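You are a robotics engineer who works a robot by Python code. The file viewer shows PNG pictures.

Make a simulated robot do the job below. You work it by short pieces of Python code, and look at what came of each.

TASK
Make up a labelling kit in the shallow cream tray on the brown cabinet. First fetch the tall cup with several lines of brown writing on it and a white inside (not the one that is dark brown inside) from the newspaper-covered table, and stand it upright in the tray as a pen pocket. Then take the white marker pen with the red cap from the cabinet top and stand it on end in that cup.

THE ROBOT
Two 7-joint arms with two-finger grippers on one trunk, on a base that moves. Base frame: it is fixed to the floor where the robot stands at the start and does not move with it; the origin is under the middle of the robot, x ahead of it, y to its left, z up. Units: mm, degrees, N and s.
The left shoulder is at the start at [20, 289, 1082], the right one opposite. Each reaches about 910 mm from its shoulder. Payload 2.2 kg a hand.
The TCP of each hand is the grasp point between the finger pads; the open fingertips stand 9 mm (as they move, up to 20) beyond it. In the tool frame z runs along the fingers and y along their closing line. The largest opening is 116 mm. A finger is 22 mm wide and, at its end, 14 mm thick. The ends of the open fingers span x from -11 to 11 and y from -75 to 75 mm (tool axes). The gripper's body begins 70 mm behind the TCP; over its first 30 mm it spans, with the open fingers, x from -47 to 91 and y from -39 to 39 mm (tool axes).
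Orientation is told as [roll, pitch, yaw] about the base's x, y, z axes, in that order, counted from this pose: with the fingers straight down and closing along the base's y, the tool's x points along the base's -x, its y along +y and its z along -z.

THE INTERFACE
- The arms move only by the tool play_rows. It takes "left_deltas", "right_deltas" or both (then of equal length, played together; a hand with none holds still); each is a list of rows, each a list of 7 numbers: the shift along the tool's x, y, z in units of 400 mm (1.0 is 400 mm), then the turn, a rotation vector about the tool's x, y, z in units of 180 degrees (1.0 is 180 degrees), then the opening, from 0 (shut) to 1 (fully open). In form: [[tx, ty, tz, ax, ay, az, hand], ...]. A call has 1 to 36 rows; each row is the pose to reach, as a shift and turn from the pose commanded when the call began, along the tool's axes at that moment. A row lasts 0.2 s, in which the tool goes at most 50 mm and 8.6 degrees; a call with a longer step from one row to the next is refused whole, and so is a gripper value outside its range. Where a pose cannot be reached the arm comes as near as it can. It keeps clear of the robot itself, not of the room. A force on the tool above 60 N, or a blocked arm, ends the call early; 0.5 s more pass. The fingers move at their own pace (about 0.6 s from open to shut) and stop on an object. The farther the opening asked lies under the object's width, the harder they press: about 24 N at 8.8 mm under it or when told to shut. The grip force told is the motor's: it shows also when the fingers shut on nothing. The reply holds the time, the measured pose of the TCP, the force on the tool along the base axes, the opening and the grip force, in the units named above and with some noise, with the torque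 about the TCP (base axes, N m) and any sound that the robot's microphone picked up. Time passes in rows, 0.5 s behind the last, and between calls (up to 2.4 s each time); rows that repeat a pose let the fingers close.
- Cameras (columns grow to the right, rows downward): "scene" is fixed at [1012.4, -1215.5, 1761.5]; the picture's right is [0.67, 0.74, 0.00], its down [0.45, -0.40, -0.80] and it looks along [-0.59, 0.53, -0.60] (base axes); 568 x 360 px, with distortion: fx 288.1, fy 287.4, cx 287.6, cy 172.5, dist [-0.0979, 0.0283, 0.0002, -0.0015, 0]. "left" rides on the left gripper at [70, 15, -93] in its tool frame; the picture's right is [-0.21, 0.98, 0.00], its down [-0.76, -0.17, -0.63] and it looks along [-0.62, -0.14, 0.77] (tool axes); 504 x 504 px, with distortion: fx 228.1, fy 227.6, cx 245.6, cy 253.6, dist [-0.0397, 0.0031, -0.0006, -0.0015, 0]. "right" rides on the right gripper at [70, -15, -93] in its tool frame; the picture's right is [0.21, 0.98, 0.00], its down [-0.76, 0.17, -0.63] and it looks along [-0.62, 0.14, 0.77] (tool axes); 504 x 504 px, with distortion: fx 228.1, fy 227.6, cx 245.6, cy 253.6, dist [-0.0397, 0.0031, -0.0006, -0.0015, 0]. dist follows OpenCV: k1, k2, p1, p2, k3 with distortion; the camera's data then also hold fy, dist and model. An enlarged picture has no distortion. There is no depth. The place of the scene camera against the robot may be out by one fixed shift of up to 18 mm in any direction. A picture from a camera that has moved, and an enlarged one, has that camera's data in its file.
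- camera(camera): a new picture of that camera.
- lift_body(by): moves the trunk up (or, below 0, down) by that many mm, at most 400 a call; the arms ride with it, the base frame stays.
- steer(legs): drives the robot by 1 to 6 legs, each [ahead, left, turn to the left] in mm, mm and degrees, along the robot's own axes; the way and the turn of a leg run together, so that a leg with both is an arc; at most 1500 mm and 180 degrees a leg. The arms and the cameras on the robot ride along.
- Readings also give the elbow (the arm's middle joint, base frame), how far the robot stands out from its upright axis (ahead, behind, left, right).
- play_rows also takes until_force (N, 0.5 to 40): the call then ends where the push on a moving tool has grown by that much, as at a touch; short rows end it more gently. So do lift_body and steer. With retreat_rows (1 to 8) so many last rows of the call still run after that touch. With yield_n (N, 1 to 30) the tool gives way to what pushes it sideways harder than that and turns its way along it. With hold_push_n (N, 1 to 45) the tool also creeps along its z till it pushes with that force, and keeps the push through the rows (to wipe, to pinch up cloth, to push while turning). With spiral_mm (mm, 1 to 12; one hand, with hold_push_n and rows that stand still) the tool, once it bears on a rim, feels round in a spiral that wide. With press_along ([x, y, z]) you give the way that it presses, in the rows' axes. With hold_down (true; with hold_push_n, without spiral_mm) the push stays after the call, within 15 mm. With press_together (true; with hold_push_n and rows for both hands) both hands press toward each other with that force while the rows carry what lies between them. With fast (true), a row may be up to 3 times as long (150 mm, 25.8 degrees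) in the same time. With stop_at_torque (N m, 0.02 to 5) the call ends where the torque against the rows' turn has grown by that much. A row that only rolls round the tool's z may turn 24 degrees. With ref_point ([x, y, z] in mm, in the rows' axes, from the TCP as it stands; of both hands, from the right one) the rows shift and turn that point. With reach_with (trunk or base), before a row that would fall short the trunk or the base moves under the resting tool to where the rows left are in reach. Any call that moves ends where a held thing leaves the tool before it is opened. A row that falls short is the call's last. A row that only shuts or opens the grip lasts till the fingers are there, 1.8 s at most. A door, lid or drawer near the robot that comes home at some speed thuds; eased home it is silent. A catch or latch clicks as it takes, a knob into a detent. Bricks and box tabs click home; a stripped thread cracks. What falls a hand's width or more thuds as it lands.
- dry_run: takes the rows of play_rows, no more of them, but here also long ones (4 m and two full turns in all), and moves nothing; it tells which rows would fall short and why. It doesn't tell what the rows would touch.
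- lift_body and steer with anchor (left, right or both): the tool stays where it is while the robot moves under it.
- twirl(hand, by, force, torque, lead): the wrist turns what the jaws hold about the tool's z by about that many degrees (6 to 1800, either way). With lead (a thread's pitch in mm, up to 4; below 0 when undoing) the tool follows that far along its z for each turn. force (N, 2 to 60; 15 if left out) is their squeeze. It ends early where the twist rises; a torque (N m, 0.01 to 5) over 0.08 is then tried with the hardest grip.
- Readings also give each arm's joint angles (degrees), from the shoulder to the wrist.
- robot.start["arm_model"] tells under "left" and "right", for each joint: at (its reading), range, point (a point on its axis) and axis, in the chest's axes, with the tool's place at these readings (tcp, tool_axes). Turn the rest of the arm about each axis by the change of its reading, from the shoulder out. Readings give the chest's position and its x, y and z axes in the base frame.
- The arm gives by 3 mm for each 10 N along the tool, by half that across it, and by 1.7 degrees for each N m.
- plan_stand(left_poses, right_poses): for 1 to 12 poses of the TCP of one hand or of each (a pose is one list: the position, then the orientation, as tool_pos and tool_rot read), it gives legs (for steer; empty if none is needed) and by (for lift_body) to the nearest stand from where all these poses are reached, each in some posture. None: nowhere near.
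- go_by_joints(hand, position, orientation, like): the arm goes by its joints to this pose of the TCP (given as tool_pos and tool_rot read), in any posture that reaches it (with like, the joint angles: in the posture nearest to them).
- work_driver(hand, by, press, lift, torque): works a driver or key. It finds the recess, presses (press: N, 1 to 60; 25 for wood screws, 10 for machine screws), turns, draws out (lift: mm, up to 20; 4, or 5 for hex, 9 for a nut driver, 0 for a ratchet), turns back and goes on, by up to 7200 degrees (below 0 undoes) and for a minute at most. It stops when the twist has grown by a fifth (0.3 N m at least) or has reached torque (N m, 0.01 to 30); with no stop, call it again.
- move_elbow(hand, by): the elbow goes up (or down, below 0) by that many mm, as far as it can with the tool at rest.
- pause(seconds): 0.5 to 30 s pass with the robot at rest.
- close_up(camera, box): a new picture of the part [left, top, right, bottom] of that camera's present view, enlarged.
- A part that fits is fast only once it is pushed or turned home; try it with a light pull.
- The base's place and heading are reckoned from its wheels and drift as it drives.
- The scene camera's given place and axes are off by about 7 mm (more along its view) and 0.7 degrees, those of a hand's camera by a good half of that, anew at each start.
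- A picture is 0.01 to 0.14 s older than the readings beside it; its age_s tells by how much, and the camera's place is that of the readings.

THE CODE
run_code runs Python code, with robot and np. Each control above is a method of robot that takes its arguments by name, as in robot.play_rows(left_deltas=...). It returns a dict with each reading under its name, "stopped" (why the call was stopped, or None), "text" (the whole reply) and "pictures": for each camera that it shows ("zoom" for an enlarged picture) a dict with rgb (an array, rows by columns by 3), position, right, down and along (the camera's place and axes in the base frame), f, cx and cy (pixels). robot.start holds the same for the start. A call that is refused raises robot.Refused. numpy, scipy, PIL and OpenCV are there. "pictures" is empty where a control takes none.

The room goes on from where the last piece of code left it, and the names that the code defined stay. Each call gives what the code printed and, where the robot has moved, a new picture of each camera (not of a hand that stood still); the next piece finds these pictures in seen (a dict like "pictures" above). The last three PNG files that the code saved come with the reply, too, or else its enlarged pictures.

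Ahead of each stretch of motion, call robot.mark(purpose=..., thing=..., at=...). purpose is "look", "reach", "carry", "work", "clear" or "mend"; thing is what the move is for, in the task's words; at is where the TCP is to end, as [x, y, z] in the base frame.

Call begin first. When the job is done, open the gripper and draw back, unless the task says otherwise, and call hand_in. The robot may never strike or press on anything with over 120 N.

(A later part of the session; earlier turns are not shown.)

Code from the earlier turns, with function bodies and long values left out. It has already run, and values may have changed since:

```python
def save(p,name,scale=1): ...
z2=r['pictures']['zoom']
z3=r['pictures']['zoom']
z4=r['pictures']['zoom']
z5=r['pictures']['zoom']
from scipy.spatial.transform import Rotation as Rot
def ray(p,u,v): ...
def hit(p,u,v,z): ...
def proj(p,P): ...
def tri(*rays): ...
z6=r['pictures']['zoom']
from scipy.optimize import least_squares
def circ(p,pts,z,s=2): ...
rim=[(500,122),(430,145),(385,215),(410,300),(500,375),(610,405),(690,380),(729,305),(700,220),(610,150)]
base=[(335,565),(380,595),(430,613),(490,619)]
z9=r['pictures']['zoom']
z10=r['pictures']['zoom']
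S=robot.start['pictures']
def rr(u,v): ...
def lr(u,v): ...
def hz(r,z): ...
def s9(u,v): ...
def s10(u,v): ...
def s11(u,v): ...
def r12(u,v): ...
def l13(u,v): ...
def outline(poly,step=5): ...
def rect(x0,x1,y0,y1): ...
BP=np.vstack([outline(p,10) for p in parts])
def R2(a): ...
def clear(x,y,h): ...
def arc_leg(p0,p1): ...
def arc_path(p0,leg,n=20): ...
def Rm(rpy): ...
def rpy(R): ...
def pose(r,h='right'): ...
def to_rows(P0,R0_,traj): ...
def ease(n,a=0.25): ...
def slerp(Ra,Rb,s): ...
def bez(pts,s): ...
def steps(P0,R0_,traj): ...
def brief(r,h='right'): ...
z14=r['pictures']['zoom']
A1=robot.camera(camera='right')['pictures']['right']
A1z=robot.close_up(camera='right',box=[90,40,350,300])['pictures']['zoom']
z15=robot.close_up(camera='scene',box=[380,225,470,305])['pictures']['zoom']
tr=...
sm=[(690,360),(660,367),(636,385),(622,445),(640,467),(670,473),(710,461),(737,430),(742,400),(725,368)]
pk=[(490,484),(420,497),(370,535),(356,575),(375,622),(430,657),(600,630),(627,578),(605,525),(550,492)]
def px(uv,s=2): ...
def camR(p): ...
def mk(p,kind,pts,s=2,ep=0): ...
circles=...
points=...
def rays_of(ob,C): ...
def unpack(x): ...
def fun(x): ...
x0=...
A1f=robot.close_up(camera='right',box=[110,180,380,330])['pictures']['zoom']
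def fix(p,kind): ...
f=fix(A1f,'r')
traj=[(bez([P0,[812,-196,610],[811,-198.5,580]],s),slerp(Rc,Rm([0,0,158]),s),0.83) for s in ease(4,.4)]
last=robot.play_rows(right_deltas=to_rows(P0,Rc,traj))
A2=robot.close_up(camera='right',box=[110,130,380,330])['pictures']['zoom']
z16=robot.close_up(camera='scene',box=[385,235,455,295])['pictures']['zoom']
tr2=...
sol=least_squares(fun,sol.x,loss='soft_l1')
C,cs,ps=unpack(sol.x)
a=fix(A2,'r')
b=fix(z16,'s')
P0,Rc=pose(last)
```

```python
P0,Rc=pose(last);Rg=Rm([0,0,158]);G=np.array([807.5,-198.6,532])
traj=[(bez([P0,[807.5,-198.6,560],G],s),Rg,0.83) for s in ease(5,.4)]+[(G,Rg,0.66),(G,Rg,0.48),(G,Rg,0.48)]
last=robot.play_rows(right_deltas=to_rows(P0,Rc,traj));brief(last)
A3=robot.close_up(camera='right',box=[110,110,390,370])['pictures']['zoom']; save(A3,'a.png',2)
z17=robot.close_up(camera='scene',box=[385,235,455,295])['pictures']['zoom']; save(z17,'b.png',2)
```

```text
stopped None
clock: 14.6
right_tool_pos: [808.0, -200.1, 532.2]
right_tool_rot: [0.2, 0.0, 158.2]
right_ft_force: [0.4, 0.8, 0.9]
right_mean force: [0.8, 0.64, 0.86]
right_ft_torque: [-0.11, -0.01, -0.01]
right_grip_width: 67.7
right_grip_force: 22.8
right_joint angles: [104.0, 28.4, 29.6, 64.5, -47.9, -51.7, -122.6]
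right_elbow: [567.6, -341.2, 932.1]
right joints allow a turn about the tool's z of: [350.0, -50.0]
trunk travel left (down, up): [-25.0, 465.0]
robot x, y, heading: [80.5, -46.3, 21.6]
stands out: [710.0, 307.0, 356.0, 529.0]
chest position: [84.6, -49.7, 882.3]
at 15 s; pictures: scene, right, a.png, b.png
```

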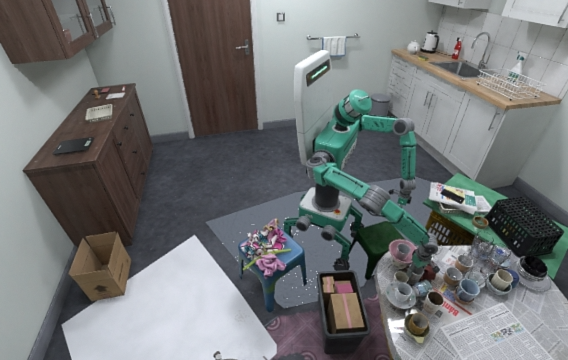

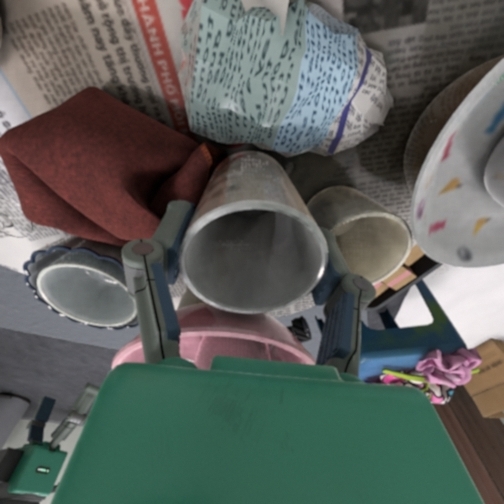

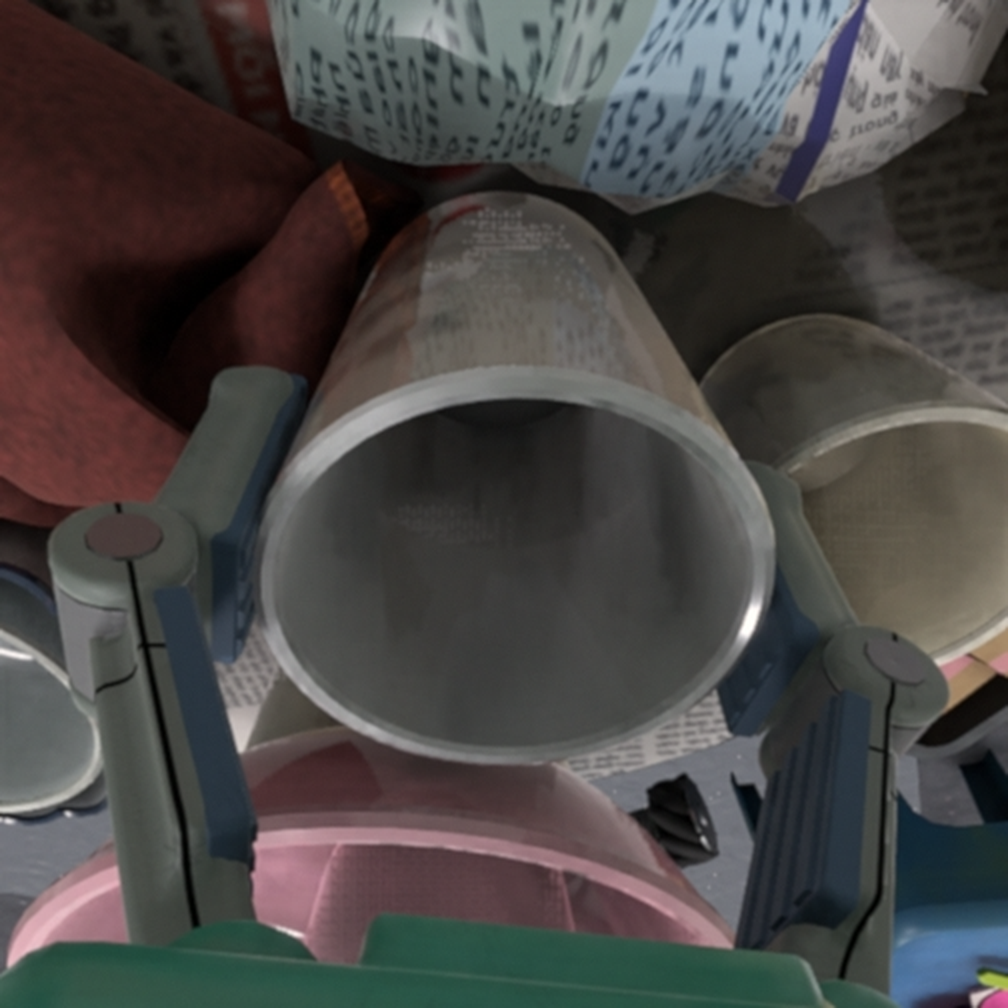

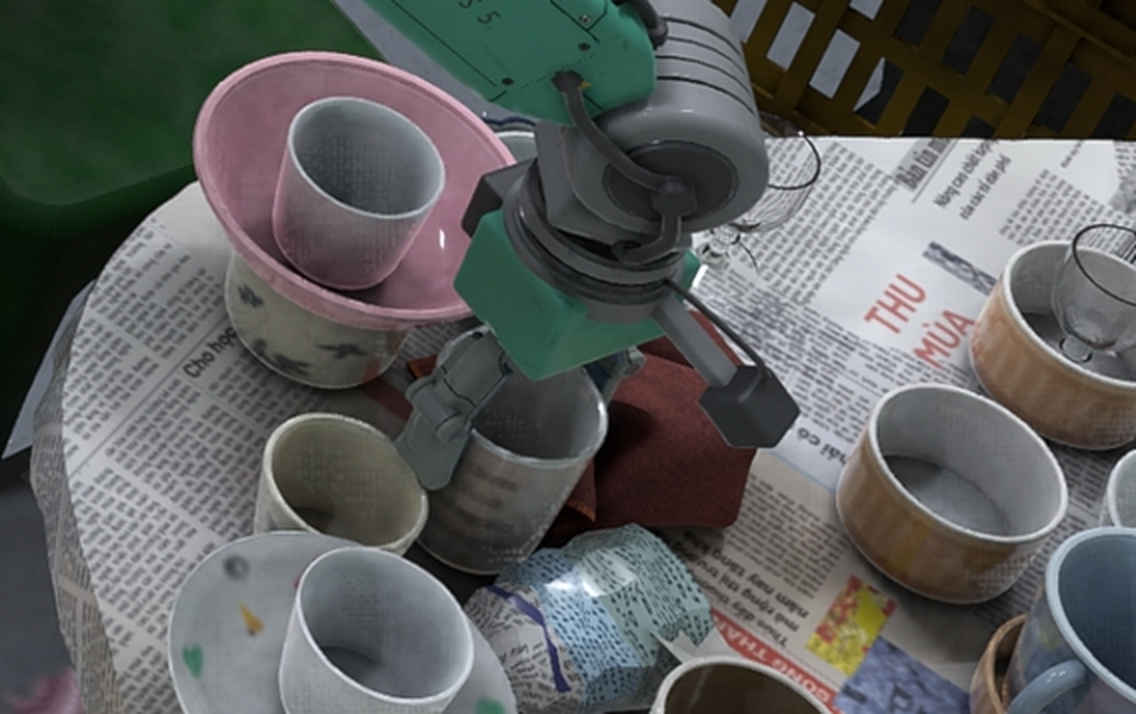

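```python
np.set_printoptions(precision=1,suppress=True)
Z10=fix(z10,'s');Z4=fix(z4,'s');Z2=fix(z2,'s')
def H(p,uv,z,s=2): return hit(p,*px(uv,s),z)
print('floor',[H(Z10,uv,0) for uv in [(445,488),(507,238),(283,497)]])
for z in (780,800,820,840): print(z,[H(Z2,uv,z,1) for uv in [(310,295),(439,54),(60,326),(293,65)]])
for z in (800,):
    print('tray rim',[H(Z4,uv,z+45) for uv in [(243,435),(607,378),(607,530),(215,597)]])
    print('tray foot',[H(Z4,uv,z) for uv in [(275,637),(605,580)]])
    print('marker',[H(Z4,uv,z+12) for uv in [(759,205),(770,140)]])
    print('pad',[H(Z4,uv,z) for uv in [(503,310),(757,291),(790,230),(545,250)]])
print('box',[H(Z10,uv,0) for uv in [(322,650),(420,630),(443,535)]])
print('door',H(Z10,(620,200),0),H(Z10,(790,180),0),H(Z10,(505,213),0))
z18=robot.close_up(camera='scene',box=[112,78,138,98])['pictures']['zoom']; save(z18,'a.png',2)
z19=robot.close_up(camera='scene',box=[60,120,180,260])['pictures']['zoom']; save(z19,'b.png',2)
z20=robot.close_up(camera='scene',box=[230,30,440,290])['pictures']['zoom']; save(z20,'c.png',2)
```

```text
floor [array([ -867.4, -1182.4,     0. ]), array([-2072.9,  -542.9,     0. ]), array([-1143.2, -1536.1,     0. ])]
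780 [array([ -868.3, -1151.9,   780. ]), array([-2146.6,  -482.9,   780. ]), array([-1071.6, -1531.2,   780. ]), array([-2356.6,  -863.7,   780. ])]
800 [array([ -829.9, -1153. ,   800. ]), array([-2081.9,  -497.8,   800. ]), array([-1029.1, -1524.5,   800. ]), array([-2287.6,  -870.7,   800. ])]
820 [array([ -791.6, -1154.1,   820. ]), array([-2017.2,  -512.7,   820. ]), array([ -986.5, -1517.8,   820. ]), array([-2218.5,  -877.8,   820. ])]
840 [array([ -753.2, -1155.2,   840. ]), array([-1952.5,  -527.6,   840. ]), array([ -944. , -1511.1,   840. ]), array([-2149.5,  -884.8,   840. ])]
tray rim [array([-1611.5, -1024.2,   845. ]), array([-1557.8,  -844.1,   845. ]), array([-1332.2,  -904.5,   845. ]), array([-1384.4, -1084. ,   845. ])]
tray foot [array([-1424.3, -1064.6,   800. ]), array([-1378.1,  -909.3,   800. ])]
marker [array([-1897. ,  -669.7,   812. ]), array([-2024.6,  -624.6,   812. ])]
pad [array([-1848.9,  -844.3,   800. ]), array([-1771.5,  -712.1,   800. ]), array([-1870.6,  -661.8,   800. ]), array([-1943.6,  -795.1,   800. ])]
box [array([ -565.6, -1558.7,     0. ]), array([ -462.5, -1369.9,     0. ]), array([ -706.3, -1239.1,     0. ])]
door [-2045.3   -32.      0. ] [-1671.4   664.5     0. ] [-2286.1  -470.3     0. ]
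at 15 s; pictures: a.png, b.png, c.png
```

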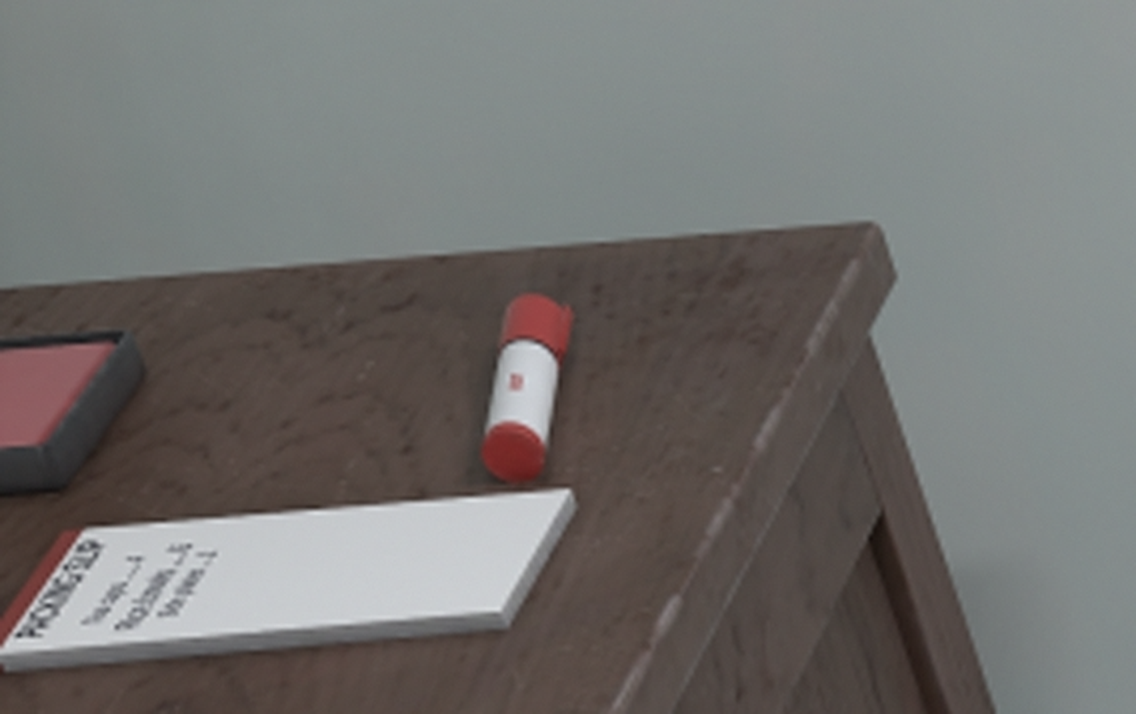

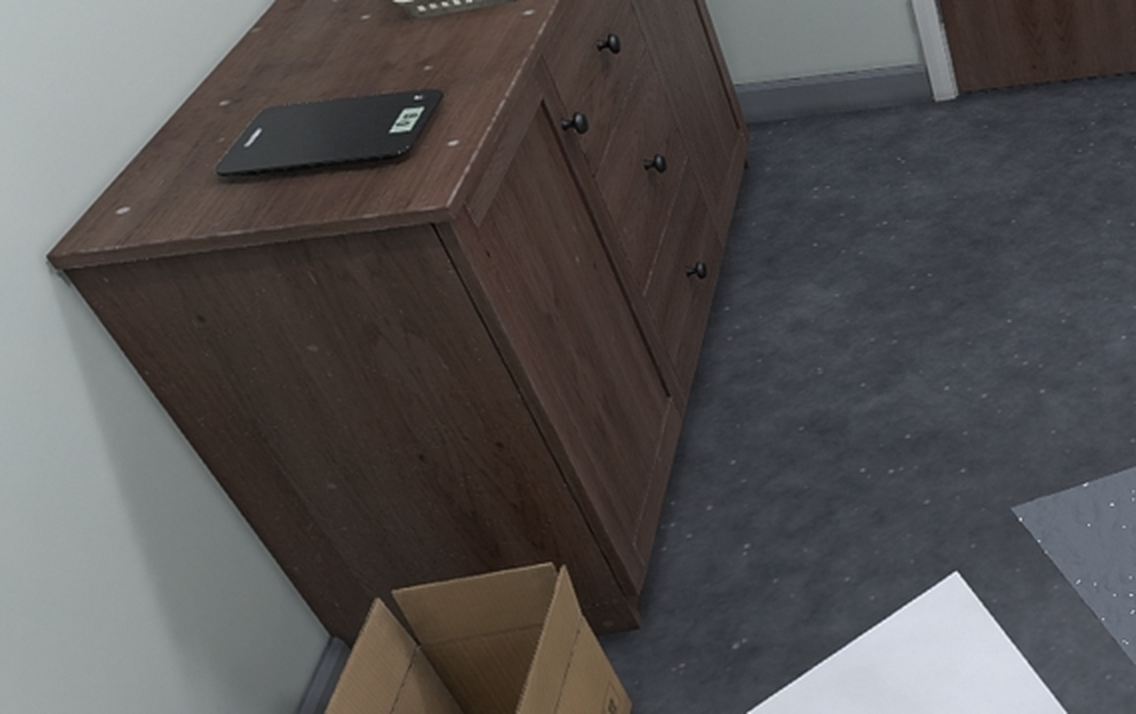

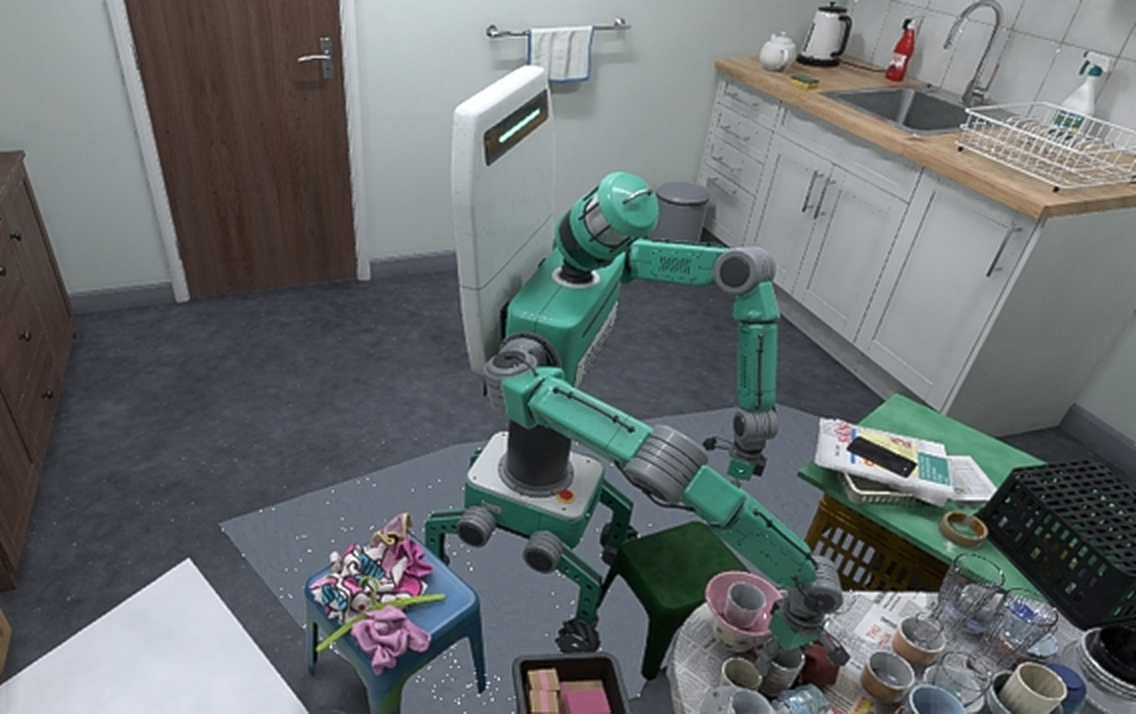

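```python
K0=np.array([-830,-1153.]);e=np.array([-0.886,0.464]);n=np.array([0.464,0.886])
def st(P): q=np.array(P[:2])-K0; return np.array([q@e,q@n,P[2]])
SS=fix(S['scene'],'s')
def plane_t(p,uv,t):
    o,d=ray(p,*uv); k=(t-(o[:2]-K0)@n)/(d[:2]@n); return o+k*d
w=plane_t(SS,(12,63),-430);print('wall cab',st(w),st(hit(SS,66,58,w[2])),st(hit(SS,95,40,w[2])))
print('green table',[H(fix(z9,'s'),(893,120),z) for z in (350,400,450)])
B=np.array(last['robot x, y, heading'])
def rel(B,x,y,z): return np.r_[R2(B[2])@[x,y]+B[:2],z]
P0,Rc=pose(last)
u=np.array([0.927,-0.375,0]);ax=np.cross([0,0,1],u)
traj=[]
for dz,sh,ti in [(1.5,3,1.3),(5,6,2.5),(13,7.5,3),(27,8.5,3),(47,10,3),(72,13,2.6),(100,16,1.8),(128,16,0.9),(155,12,0)]:
    traj.append((P0+u*sh+[0,0,dz],Rot.from_rotvec(ax*np.radians(ti)).as_matrix()@Rc,0.48))
Pa=traj[-1][0];Pe=rel(B,440,-140,735);Re=Rm([0,0,B[2]+60])
ss=1-(1-np.arange(1,14)/13)**1.35
for s in ss: traj.append((bez([Pa,Pa+[-15,6,50],Pa+[-110,50,48],Pe],s),slerp(Rc,Re,s),0.48))
print(steps(P0,Rc,traj))
PL,RL=pose(last,'left');PLe=rel(B,390,330,680)
tl=[(PL,RL,1)]*9+[(bez([PL,PL+[-60,40,130],PLe],s),RL,1) for s in ease(13)]
print(steps(PL,RL,tl))
d=robot.dry_run(right_deltas=to_rows(P0,Rc,traj),left_deltas=to_rows(PL,RL,tl));print(d['text'])
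if 'every row is in reach' in d['text']:
    robot.mark(purpose='carry',thing='tall cup with brown writing and a white inside',at=list(map(float,Pe)))
    last=robot.play_rows(right_deltas=to_rows(P0,Rc,traj),left_deltas=to_rows(PL,RL,tl));print(last['stopped'],last['text'])
    z21=robot.close_up(camera='scene',box=[385,235,455,295])['pictures']['zoom']; save(z21,'b.png',2)
```

```text
wall cab [ 452.1 -430.  1308.7] [ 445.8 -113.8 1308.7] [ 972.2  -86.4 1308.7]
green table [array([529.8, 508.9, 350. ]), array([546.3, 447.7, 400. ]), array([562.9, 386.4, 450. ])]
(np.float64(35.4), np.float64(7.8))
(np.float64(38.8), np.float64(0.0))
every row is in reach
None clock: 20.1
left_tool_pos: [320.6, 403.7, 681.3]
left_tool_rot: [0.0, 0.1, 21.5]
left_ft_force: [0.7, 0.3, 0.3]
left_ft_torque: [0.05, 0.03, -0.01]
left_grip_width: 114.5
left_grip_force: 0.1
left_joint angles: [151.0, 23.1, 5.9, 126.9, -46.5, -32.8, 35.4]
left_elbow: [121.0, 425.5, 1161.7]
right_tool_pos: [539.6, -14.1, 734.2]
right_tool_rot: [0.0, 0.0, 81.6]
right_ft_force: [-0.4, -0.3, -2.6]
right_ft_torque: [0.01, -0.02, 0.02]
right_grip_width: 66.8
right_grip_force: 24.1
right_joint angles: [147.6, 1.3, 26.1, 111.2, -22.3, -41.5, -21.2]
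right_elbow: [406.2, -226.1, 1173.0]
left joints allow a turn about the tool's z of: [230.0, -220.0]
right joints allow a turn about the tool's z of: [100.0, -180.0]
trunk travel left (down, up): [-25.0, 465.0]
robot x, y, heading: [80.5, -46.4, 21.6]
stands out: [500.0, 308.0, 501.0, 354.0]
chest position: [81.8, -47.1, 882.3]
chest axes: [[0.93, 0.3675, -0.0037], [-0.3675, 0.93, -0.0012], [0.003, 0.0025, 1.0]]
at 20 s; pictures: scene, right, left, b.png
```

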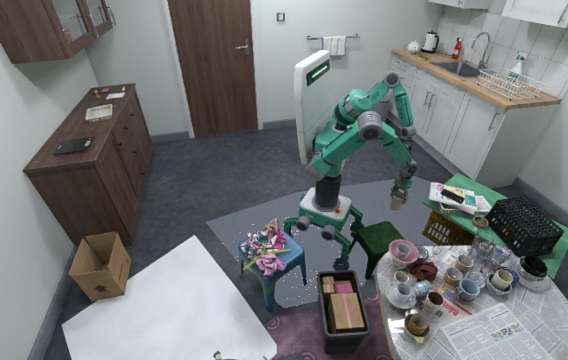

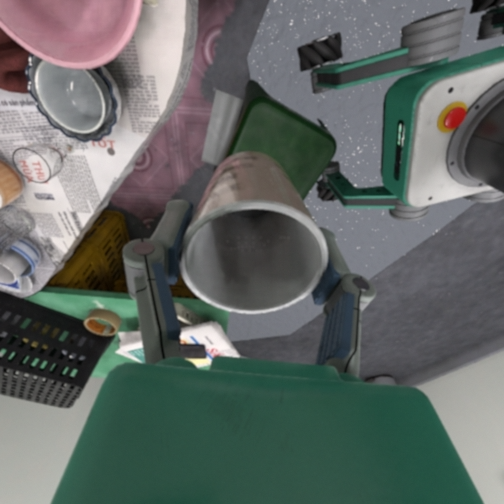

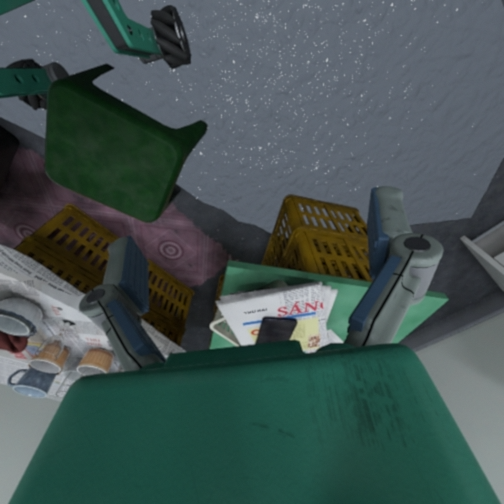

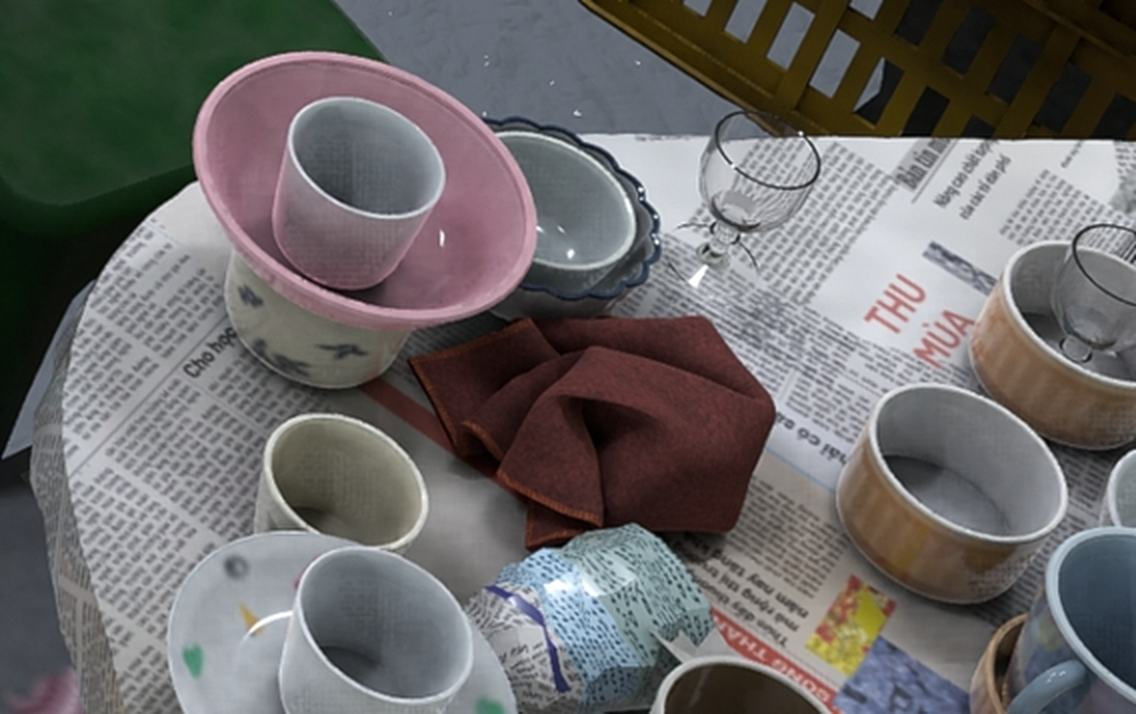

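```python
z22=robot.close_up(camera='scene',box=[0,0,150,100])['pictures']['zoom']; save(z22,'a.png',2)
z23=robot.close_up(camera='scene',box=[378,180,420,218])['pictures']['zoom']; save(z23,'b.png',2)
```

```text
at 20 s; pictures: a.png, b.png
```

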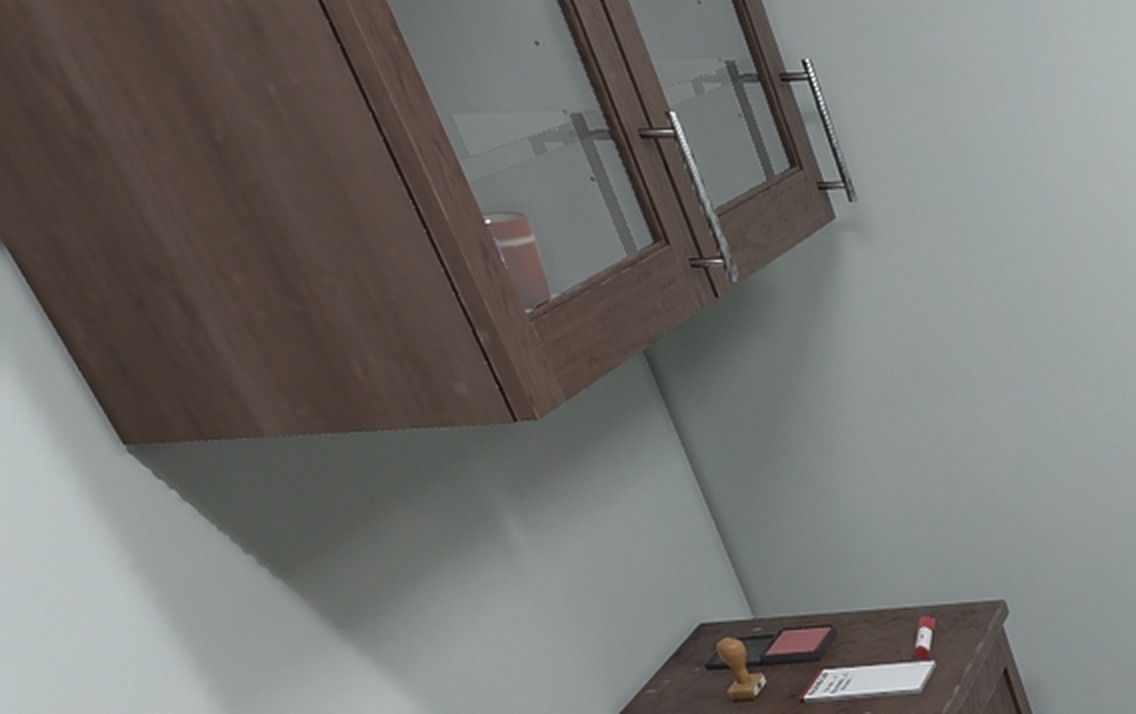

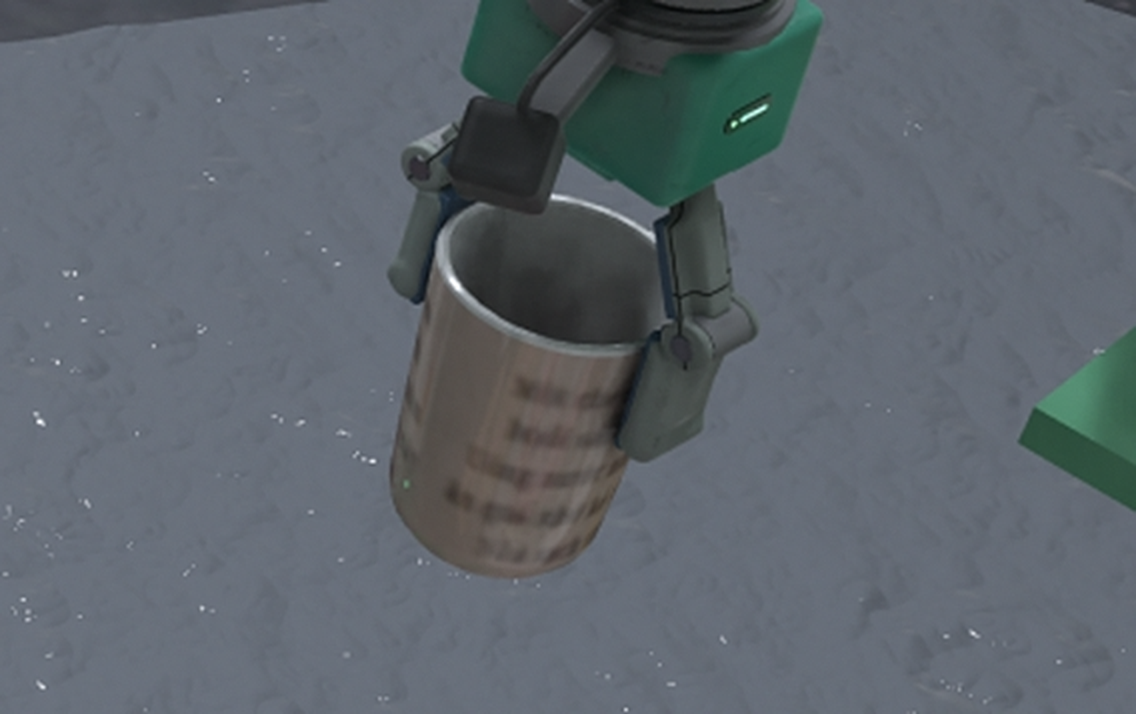

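```python
Z22=fix(z22,'s');Z19=fix(z19,'s')
print('wall foot',st(H(Z10,(205,713),0)),st(H(Z10,(262,565),0)))
for tw in (-425,-445,-465):
    w=plane_t(Z22,px((125,444)),tw)
    f1=st(H(Z22,(540,418),w[2]));f2=st(H(Z22,(834,217),w[2]))
    print(tw,st(w),f1,f2,'handles',st(plane_t(Z22,px((735,282)),f1[1]+33)),st(plane_t(Z22,px((854,202)),f1[1]+33)))
def W(s,t,z=0): return np.r_[K0+e*s+n*t,z]
B=np.array(last['robot x, y, heading'],float)
goal=np.r_[W(770,400)[:2],-117.6];print(goal)
way=[B,np.array([-130,45,2.]),np.array([-520,90,-25.]),np.r_[W(735,580)[:2],-112],goal]
legs=[arc_leg(a,b) for a,b in zip(way,way[1:])]
for a,l in zip(way,legs):
    pa=arc_path(a,l,12)
    print(np.array(l),[round(clear(*p)) for p in pa],'t',[round(min(((BP@R2(p[2]).T+p[:2])-K0)@n)) for p in pa][::3])
```

```text
wall foot [-517.3 -444.2    0. ] [-131.1 -460.7    0. ]
-425 [ 439.8 -425.  1306.3] [ 442.9  -91.7 1306.3] [1573.3  -98.1 1306.3] handles [ 974.1  -58.7 1326.7] [1547.   -58.7 1327.5]
-445 [ 473.8 -445.  1299. ] [ 476.9 -106.3 1299. ] [1625.8 -112.8 1299. ] handles [1018.5  -73.3 1319.6] [1601.1  -73.3 1320.3]
-465 [ 507.8 -465.  1291.8] [ 511.  -120.8 1291.8] [1678.3 -127.5 1291.8] handles [1062.9  -87.8 1312.4] [1655.1  -87.8 1313.1]
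[-1326.6  -441.3  -117.6]
[-188.3  133.2  -19.6] [34, 43, 53, 62, 70, 78, 86, 97, 110, 124, 139, 154, 170] t [1045, 1036, 1035, 1042, 1056]
[-394.8  -34.   -27. ] [170, 205, 192, 181, 171, 163, 161, 172, 194, 224, 259, 297, 337] t [1056, 1023, 1005, 1002, 1014]
[ 118.5 -867.1  -87. ] [337, 355, 348, 309, 300, 346, 426, 518, 617, 723, 802, 850, 889] t [1014, 728, 475, 316, 275]
[178.1 -43.9  -5.6] [889, 892, 896, 899, 903, 908, 913, 918, 924, 930, 937, 944, 951] t [275, 234, 194, 154, 115]
at 20 s; pictures: none, as the robot has not moved
```

```python
way=[B,np.array([-330,130,-8.]),np.r_[W(750,580)[:2],-116]]
legs=[arc_leg(a,b) for a,b in zip(way,way[1:])]
for a,l in zip(way,legs):
    pa=arc_path(a,l,12)
    print(np.array(l),[round(clear(*p)) for p in pa],'t',[round(min(((BP@R2(p[2]).T+p[:2])-K0)@n)) for p in pa][::3])
    assert min(clear(*p) for p in arc_path(a,l,60))>30
robot.mark(purpose='carry',thing='tall cup with brown writing and a white inside',at=[-1475,-965,887])
last=robot.lift_body(by=220);print(last['stopped'])
if not last['stopped']:
    last=robot.steer(legs=legs);print(last['stopped'],last['text'])
```

```text
[-391.1  226.3  -29.6] [34, 53, 70, 87, 112, 141, 173, 206, 219, 228, 236, 246, 258] t [1045, 1020, 1016, 1032, 1068]
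[  -56.5 -1151.3  -108. ] [258, 158, 167, 220, 170, 188, 289, 406, 535, 672, 769, 833, 886] t [1068, 831, 481, 286, 289]
None
None clock: 31.8
left_tool_pos: [-1123.1, -774.9, 900.3]
left_tool_rot: [-0.1, 0.1, -118.7]
left_ft_force: [0.0, -0.3, -0.9]
left_ft_torque: [0.02, 0.03, 0.0]
left_grip_width: 114.5
left_grip_force: 0.1
left_joint angles: [151.0, 23.5, 6.0, 127.0, -47.2, -32.9, 35.9]
left_elbow: [-950.6, -662.7, 1377.3]
right_tool_pos: [-1560.2, -592.9, 952.1]
right_tool_rot: [-0.4, 0.1, -58.6]
right_ft_force: [-0.3, -0.2, -2.9]
right_ft_torque: [-0.01, 0.04, 0.04]
right_grip_width: 66.8
right_grip_force: 23.5
right_joint angles: [147.8, 1.0, 26.1, 111.5, -22.7, -41.2, -20.7]
right_elbow: [-1590.8, -346.8, 1395.6]
trunk travel left (down, up): [-245.0, 245.0]
robot x, y, heading: [-1232.7, -271.2, -118.8]
stands out: [499.0, 297.0, 505.0, 353.0]
chest position: [-1229.8, -276.4, 1101.5]
chest axes: [[-0.4797, -0.8774, -0.0036], [0.8774, -0.4797, -0.0015], [-0.0004, -0.0039, 1.0]]
cut short: leg 2
at 32 s; pictures: scene, right, left
```

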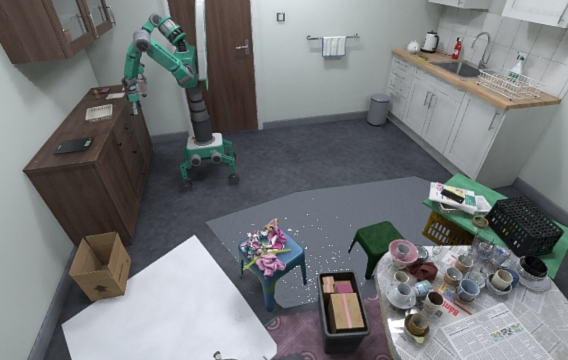

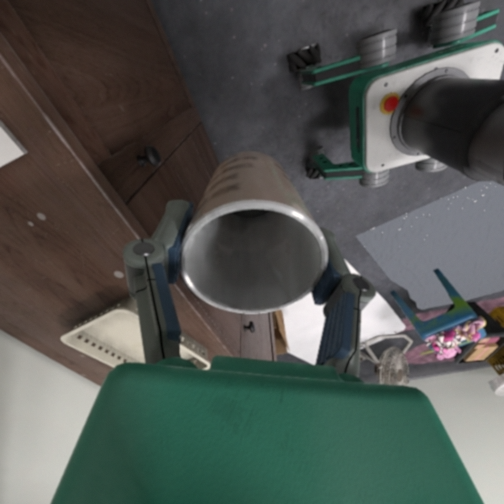

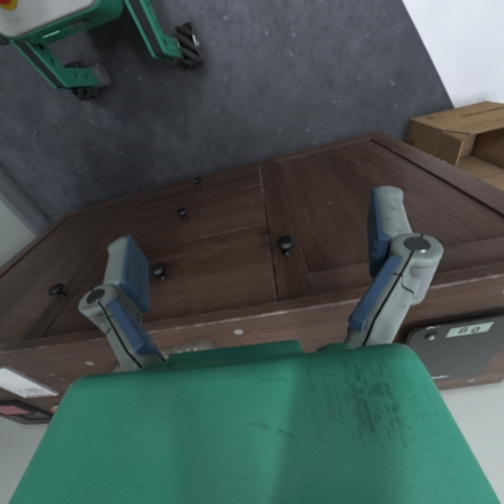

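```python
print({k:v for k,v in last.items() if 'cut' in k or 'sound' in k})
n9=robot.close_up(camera='scene',box=[220,170,440,360])['pictures']['zoom']
n10=robot.close_up(camera='scene',box=[0,70,260,320])['pictures']['zoom']
df=lambda a,b: np.clip(np.abs(a['rgb'].astype(int)-b['rgb'].astype(int))*3,0,255)
save({'rgb':np.vstack([np.hstack([n9['rgb'],df(n9,z9)]),np.hstack([n10['rgb'],df(n10,z10)])])},'a.png')
B1=robot.camera(camera='right')['pictures']['right']; save(B1,'b.png',2)
L1=robot.camera(camera='left')['pictures']['left']; save(L1,'c.png',2)
```

```text
{'cut short': 'leg 2'}
at 32 s; pictures: a.png, b.png, c.png
```

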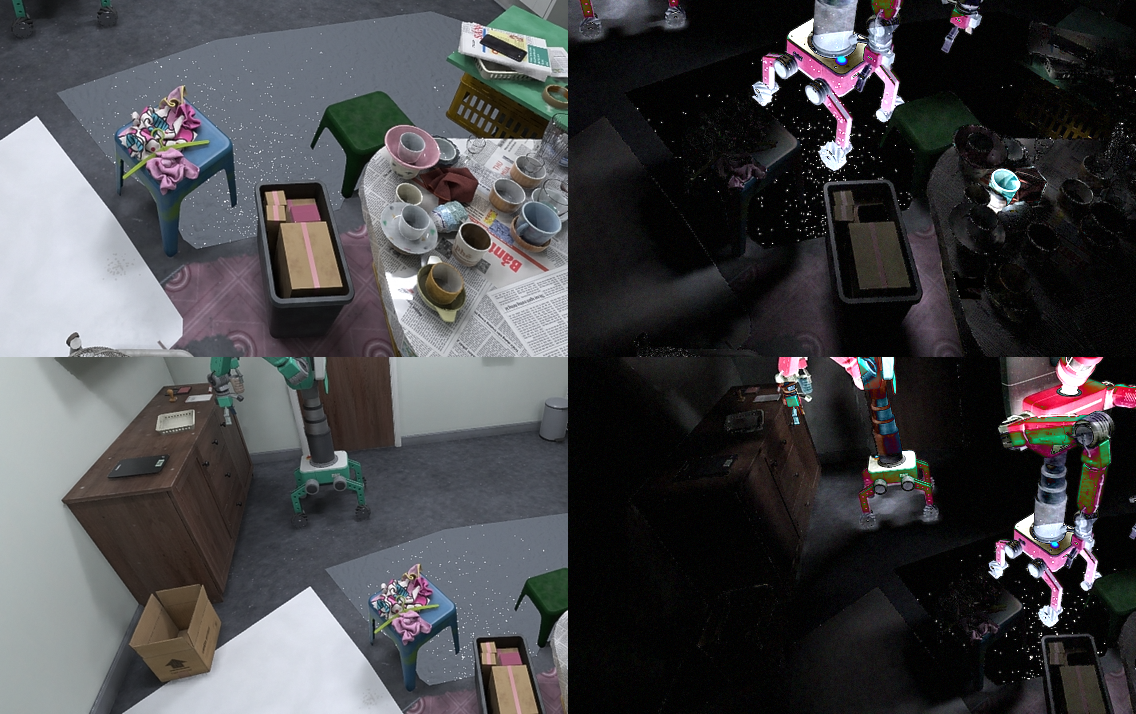

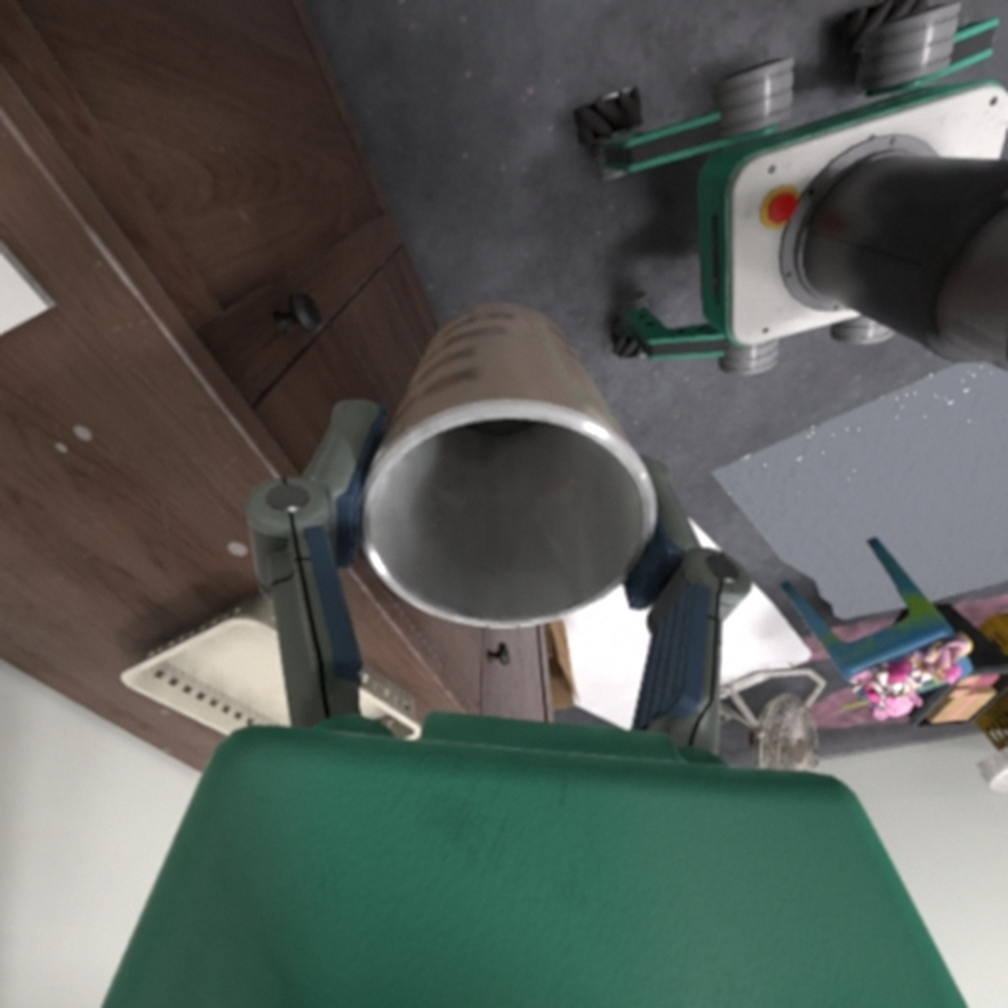

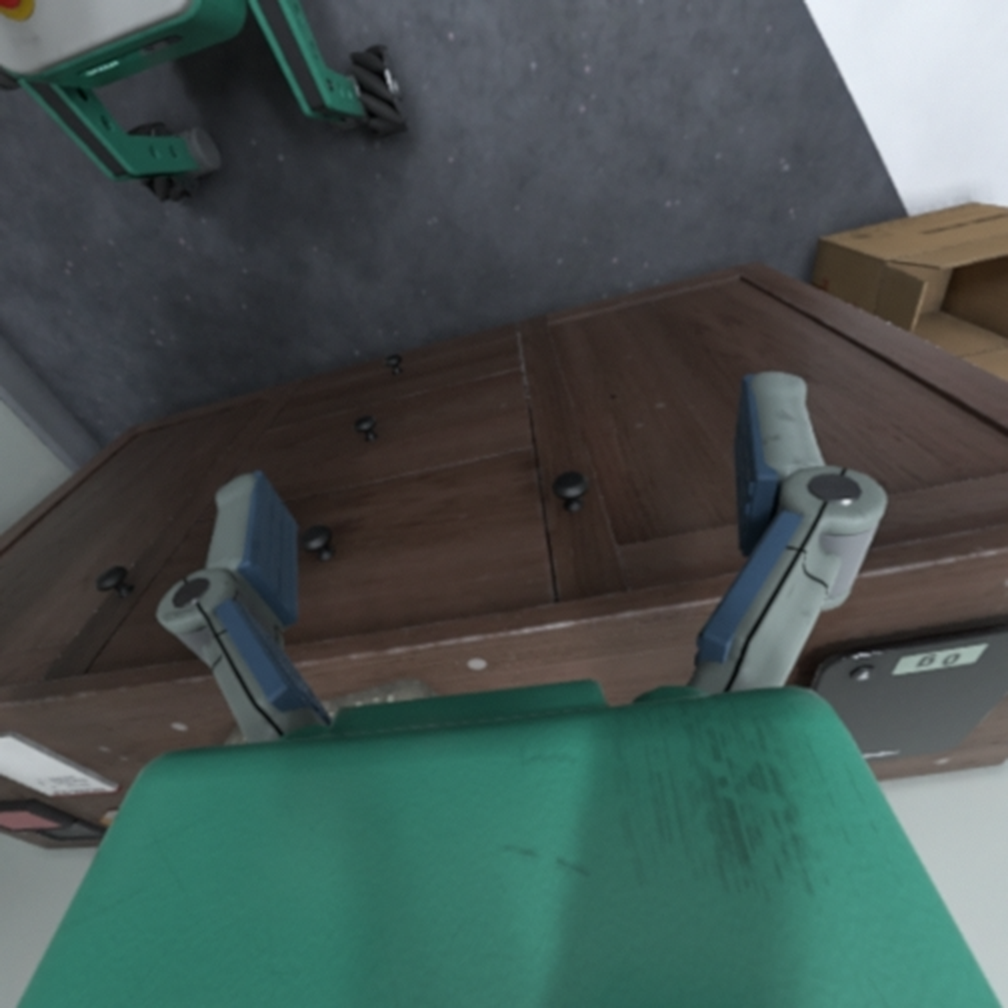

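```python
b1=fix(B1,'r')
def Rr(p,uv,s=2): return ray(p,*px(uv,s))
for nm,ub,ul in [('dotA',(83,433),(180,727)),('dotA2',(61,447),(105,750)),('knob',(305,311),(112,578)),('pad',(53,304),(12,737))]:
    P,er=tri(Rr(b1,ub),Rr(L1,ul));print(nm,st(P),er)
print('scene dotA',st(H(Z4,(642,336),800)),'dotB',st(H(Z4,(647,405),800)),'dotC',st(H(Z4,(591,620),800)))
for z in (790,800,810):
    print(z,'B',st(H(b1,(237,549),z)),'C',st(H(L1,(477,664),z)),'edge',[st(H(L1,uv,z)) for uv in [(20,700),(560,624),(990,552)]],[st(H(b1,uv,z)) for uv in [(5,120),(280,478)]])
print('plinth',[st(H(L1,uv,0)) for uv in [(140,424),(520,318),(760,263)]])
print('tray',[st(H(b1,uv,840)) for uv in [(120,678),(240,615),(421,735)]],[st(H(Z4,uv,840)) for uv in [(243,435),(607,378),(607,530),(215,597)]])
```

```text
dotA [ 917.  -179.4  740.3] [1.9, 1.9]
dotA2 [ 928.5 -119.9  800.4] [6.1, 6.1]
knob [925.9  -1.3 652.1] [1.2, 1.2]
pad [994.  -61.4 799.3] [2.8, 2.8]
scene dotA [ 976.1 -101.5  800. ] dotB [857.3 -72.8 800. ] dotC [546.1 -33.6 800. ]
790 B [806.6 -88.9 790. ] C [505.3 -46.4 790. ] edge [array([943. , -18.2, 790. ]), array([433.4,  -9.3, 790. ]), array([145.5,  -3.8, 790. ])] [array([1062.6,  -19.2,  790. ]), array([853.9, -15.2, 790. ])]
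800 B [813.2 -78.4 800. ] C [501.  -30.9 800. ] edge [array([917.1,  -4. , 800. ]), array([432.6,   4.4, 800. ]), array([158.9,   9.7, 800. ])] [array([1059.3,  -11.5,  800. ]), array([858.8,  -7.6, 800. ])]
810 B [819.9 -67.9 810. ] C [496.7 -15.3 810. ] edge [array([891.2,  10.2, 810. ]), array([431.9,  18.2, 810. ]), array([172.4,  23.2, 810. ])] [array([1056.1,   -3.7,  810. ]), array([863.6,   0. , 810. ])]
plinth [array([1396.4,  -55.5,    0. ]), array([428.7, -29.5,   0. ]), array([-58.8, -29.4,  -0. ])]
tray [array([ 742.6, -239.4,  840. ]), array([783.3, -78.6, 840. ]), array([567.1, -31.3, 840. ])] [array([ 765.4, -254.3,  840. ]), array([801.6, -68.8, 840. ]), array([572.4, -17.4, 840. ]), array([ 535.2, -201.6,  840. ])]
at 32 s; pictures: none, as the robot has not moved
```

```python
B=np.array(last['robot x, y, heading'],float)
leg=arc_leg(B,np.r_[W(720,398)[:2],B[2]]);print(leg)
last=robot.steer(legs=[leg]);print(last['stopped'],last['text'])
B2=robot.camera(camera='right')['pictures']['right']; save(B2,'b.png',2)
L2=robot.camera(camera='left')['pictures']['left']; save(L2,'c.png',2)
z24=robot.close_up(camera='scene',box=[40,0,200,150])['pictures']['zoom']; save(z24,'a.png',2)
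```

```text
[195.31210754161094, 49.690737724994555, 0.0]
None clock: 33.9
left_tool_pos: [-1176.5, -972.2, 900.1]
left_tool_rot: [0.0, 0.0, -118.6]
left_ft_force: [-0.3, -0.2, 0.4]
left_ft_torque: [-0.01, 0.0, -0.01]
left_grip_width: 114.5
left_grip_force: 0.1
left_joint angles: [151.0, 23.5, 6.1, 127.0, -47.2, -32.9, 35.9]
left_elbow: [-1004.9, -862.5, 1378.0]
right_tool_pos: [-1614.5, -790.2, 952.7]
right_tool_rot: [-0.3, 0.1, -58.6]
right_ft_force: [1.1, 0.5, -2.0]
right_ft_torque: [0.01, -0.01, 0.0]
right_grip_width: 66.8
right_grip_force: 24.0
right_joint angles: [147.8, 1.1, 26.1, 111.5, -22.7, -41.2, -20.7]
right_elbow: [-1643.6, -542.7, 1393.0]
trunk travel left (down, up): [-245.0, 245.0]
robot x, y, heading: [-1285.3, -471.0, -118.7]
stands out: [499.0, 310.0, 504.0, 353.0]
chest position: [-1281.8, -474.0, 1101.0]
chest axes: [[-0.4812, -0.8766, -0.0035], [0.8766, -0.4812, -0.0013], [-0.0006, -0.0037, 1.0]]
at 34 s; pictures: scene, right, left, b.png, c.png, a.png
```

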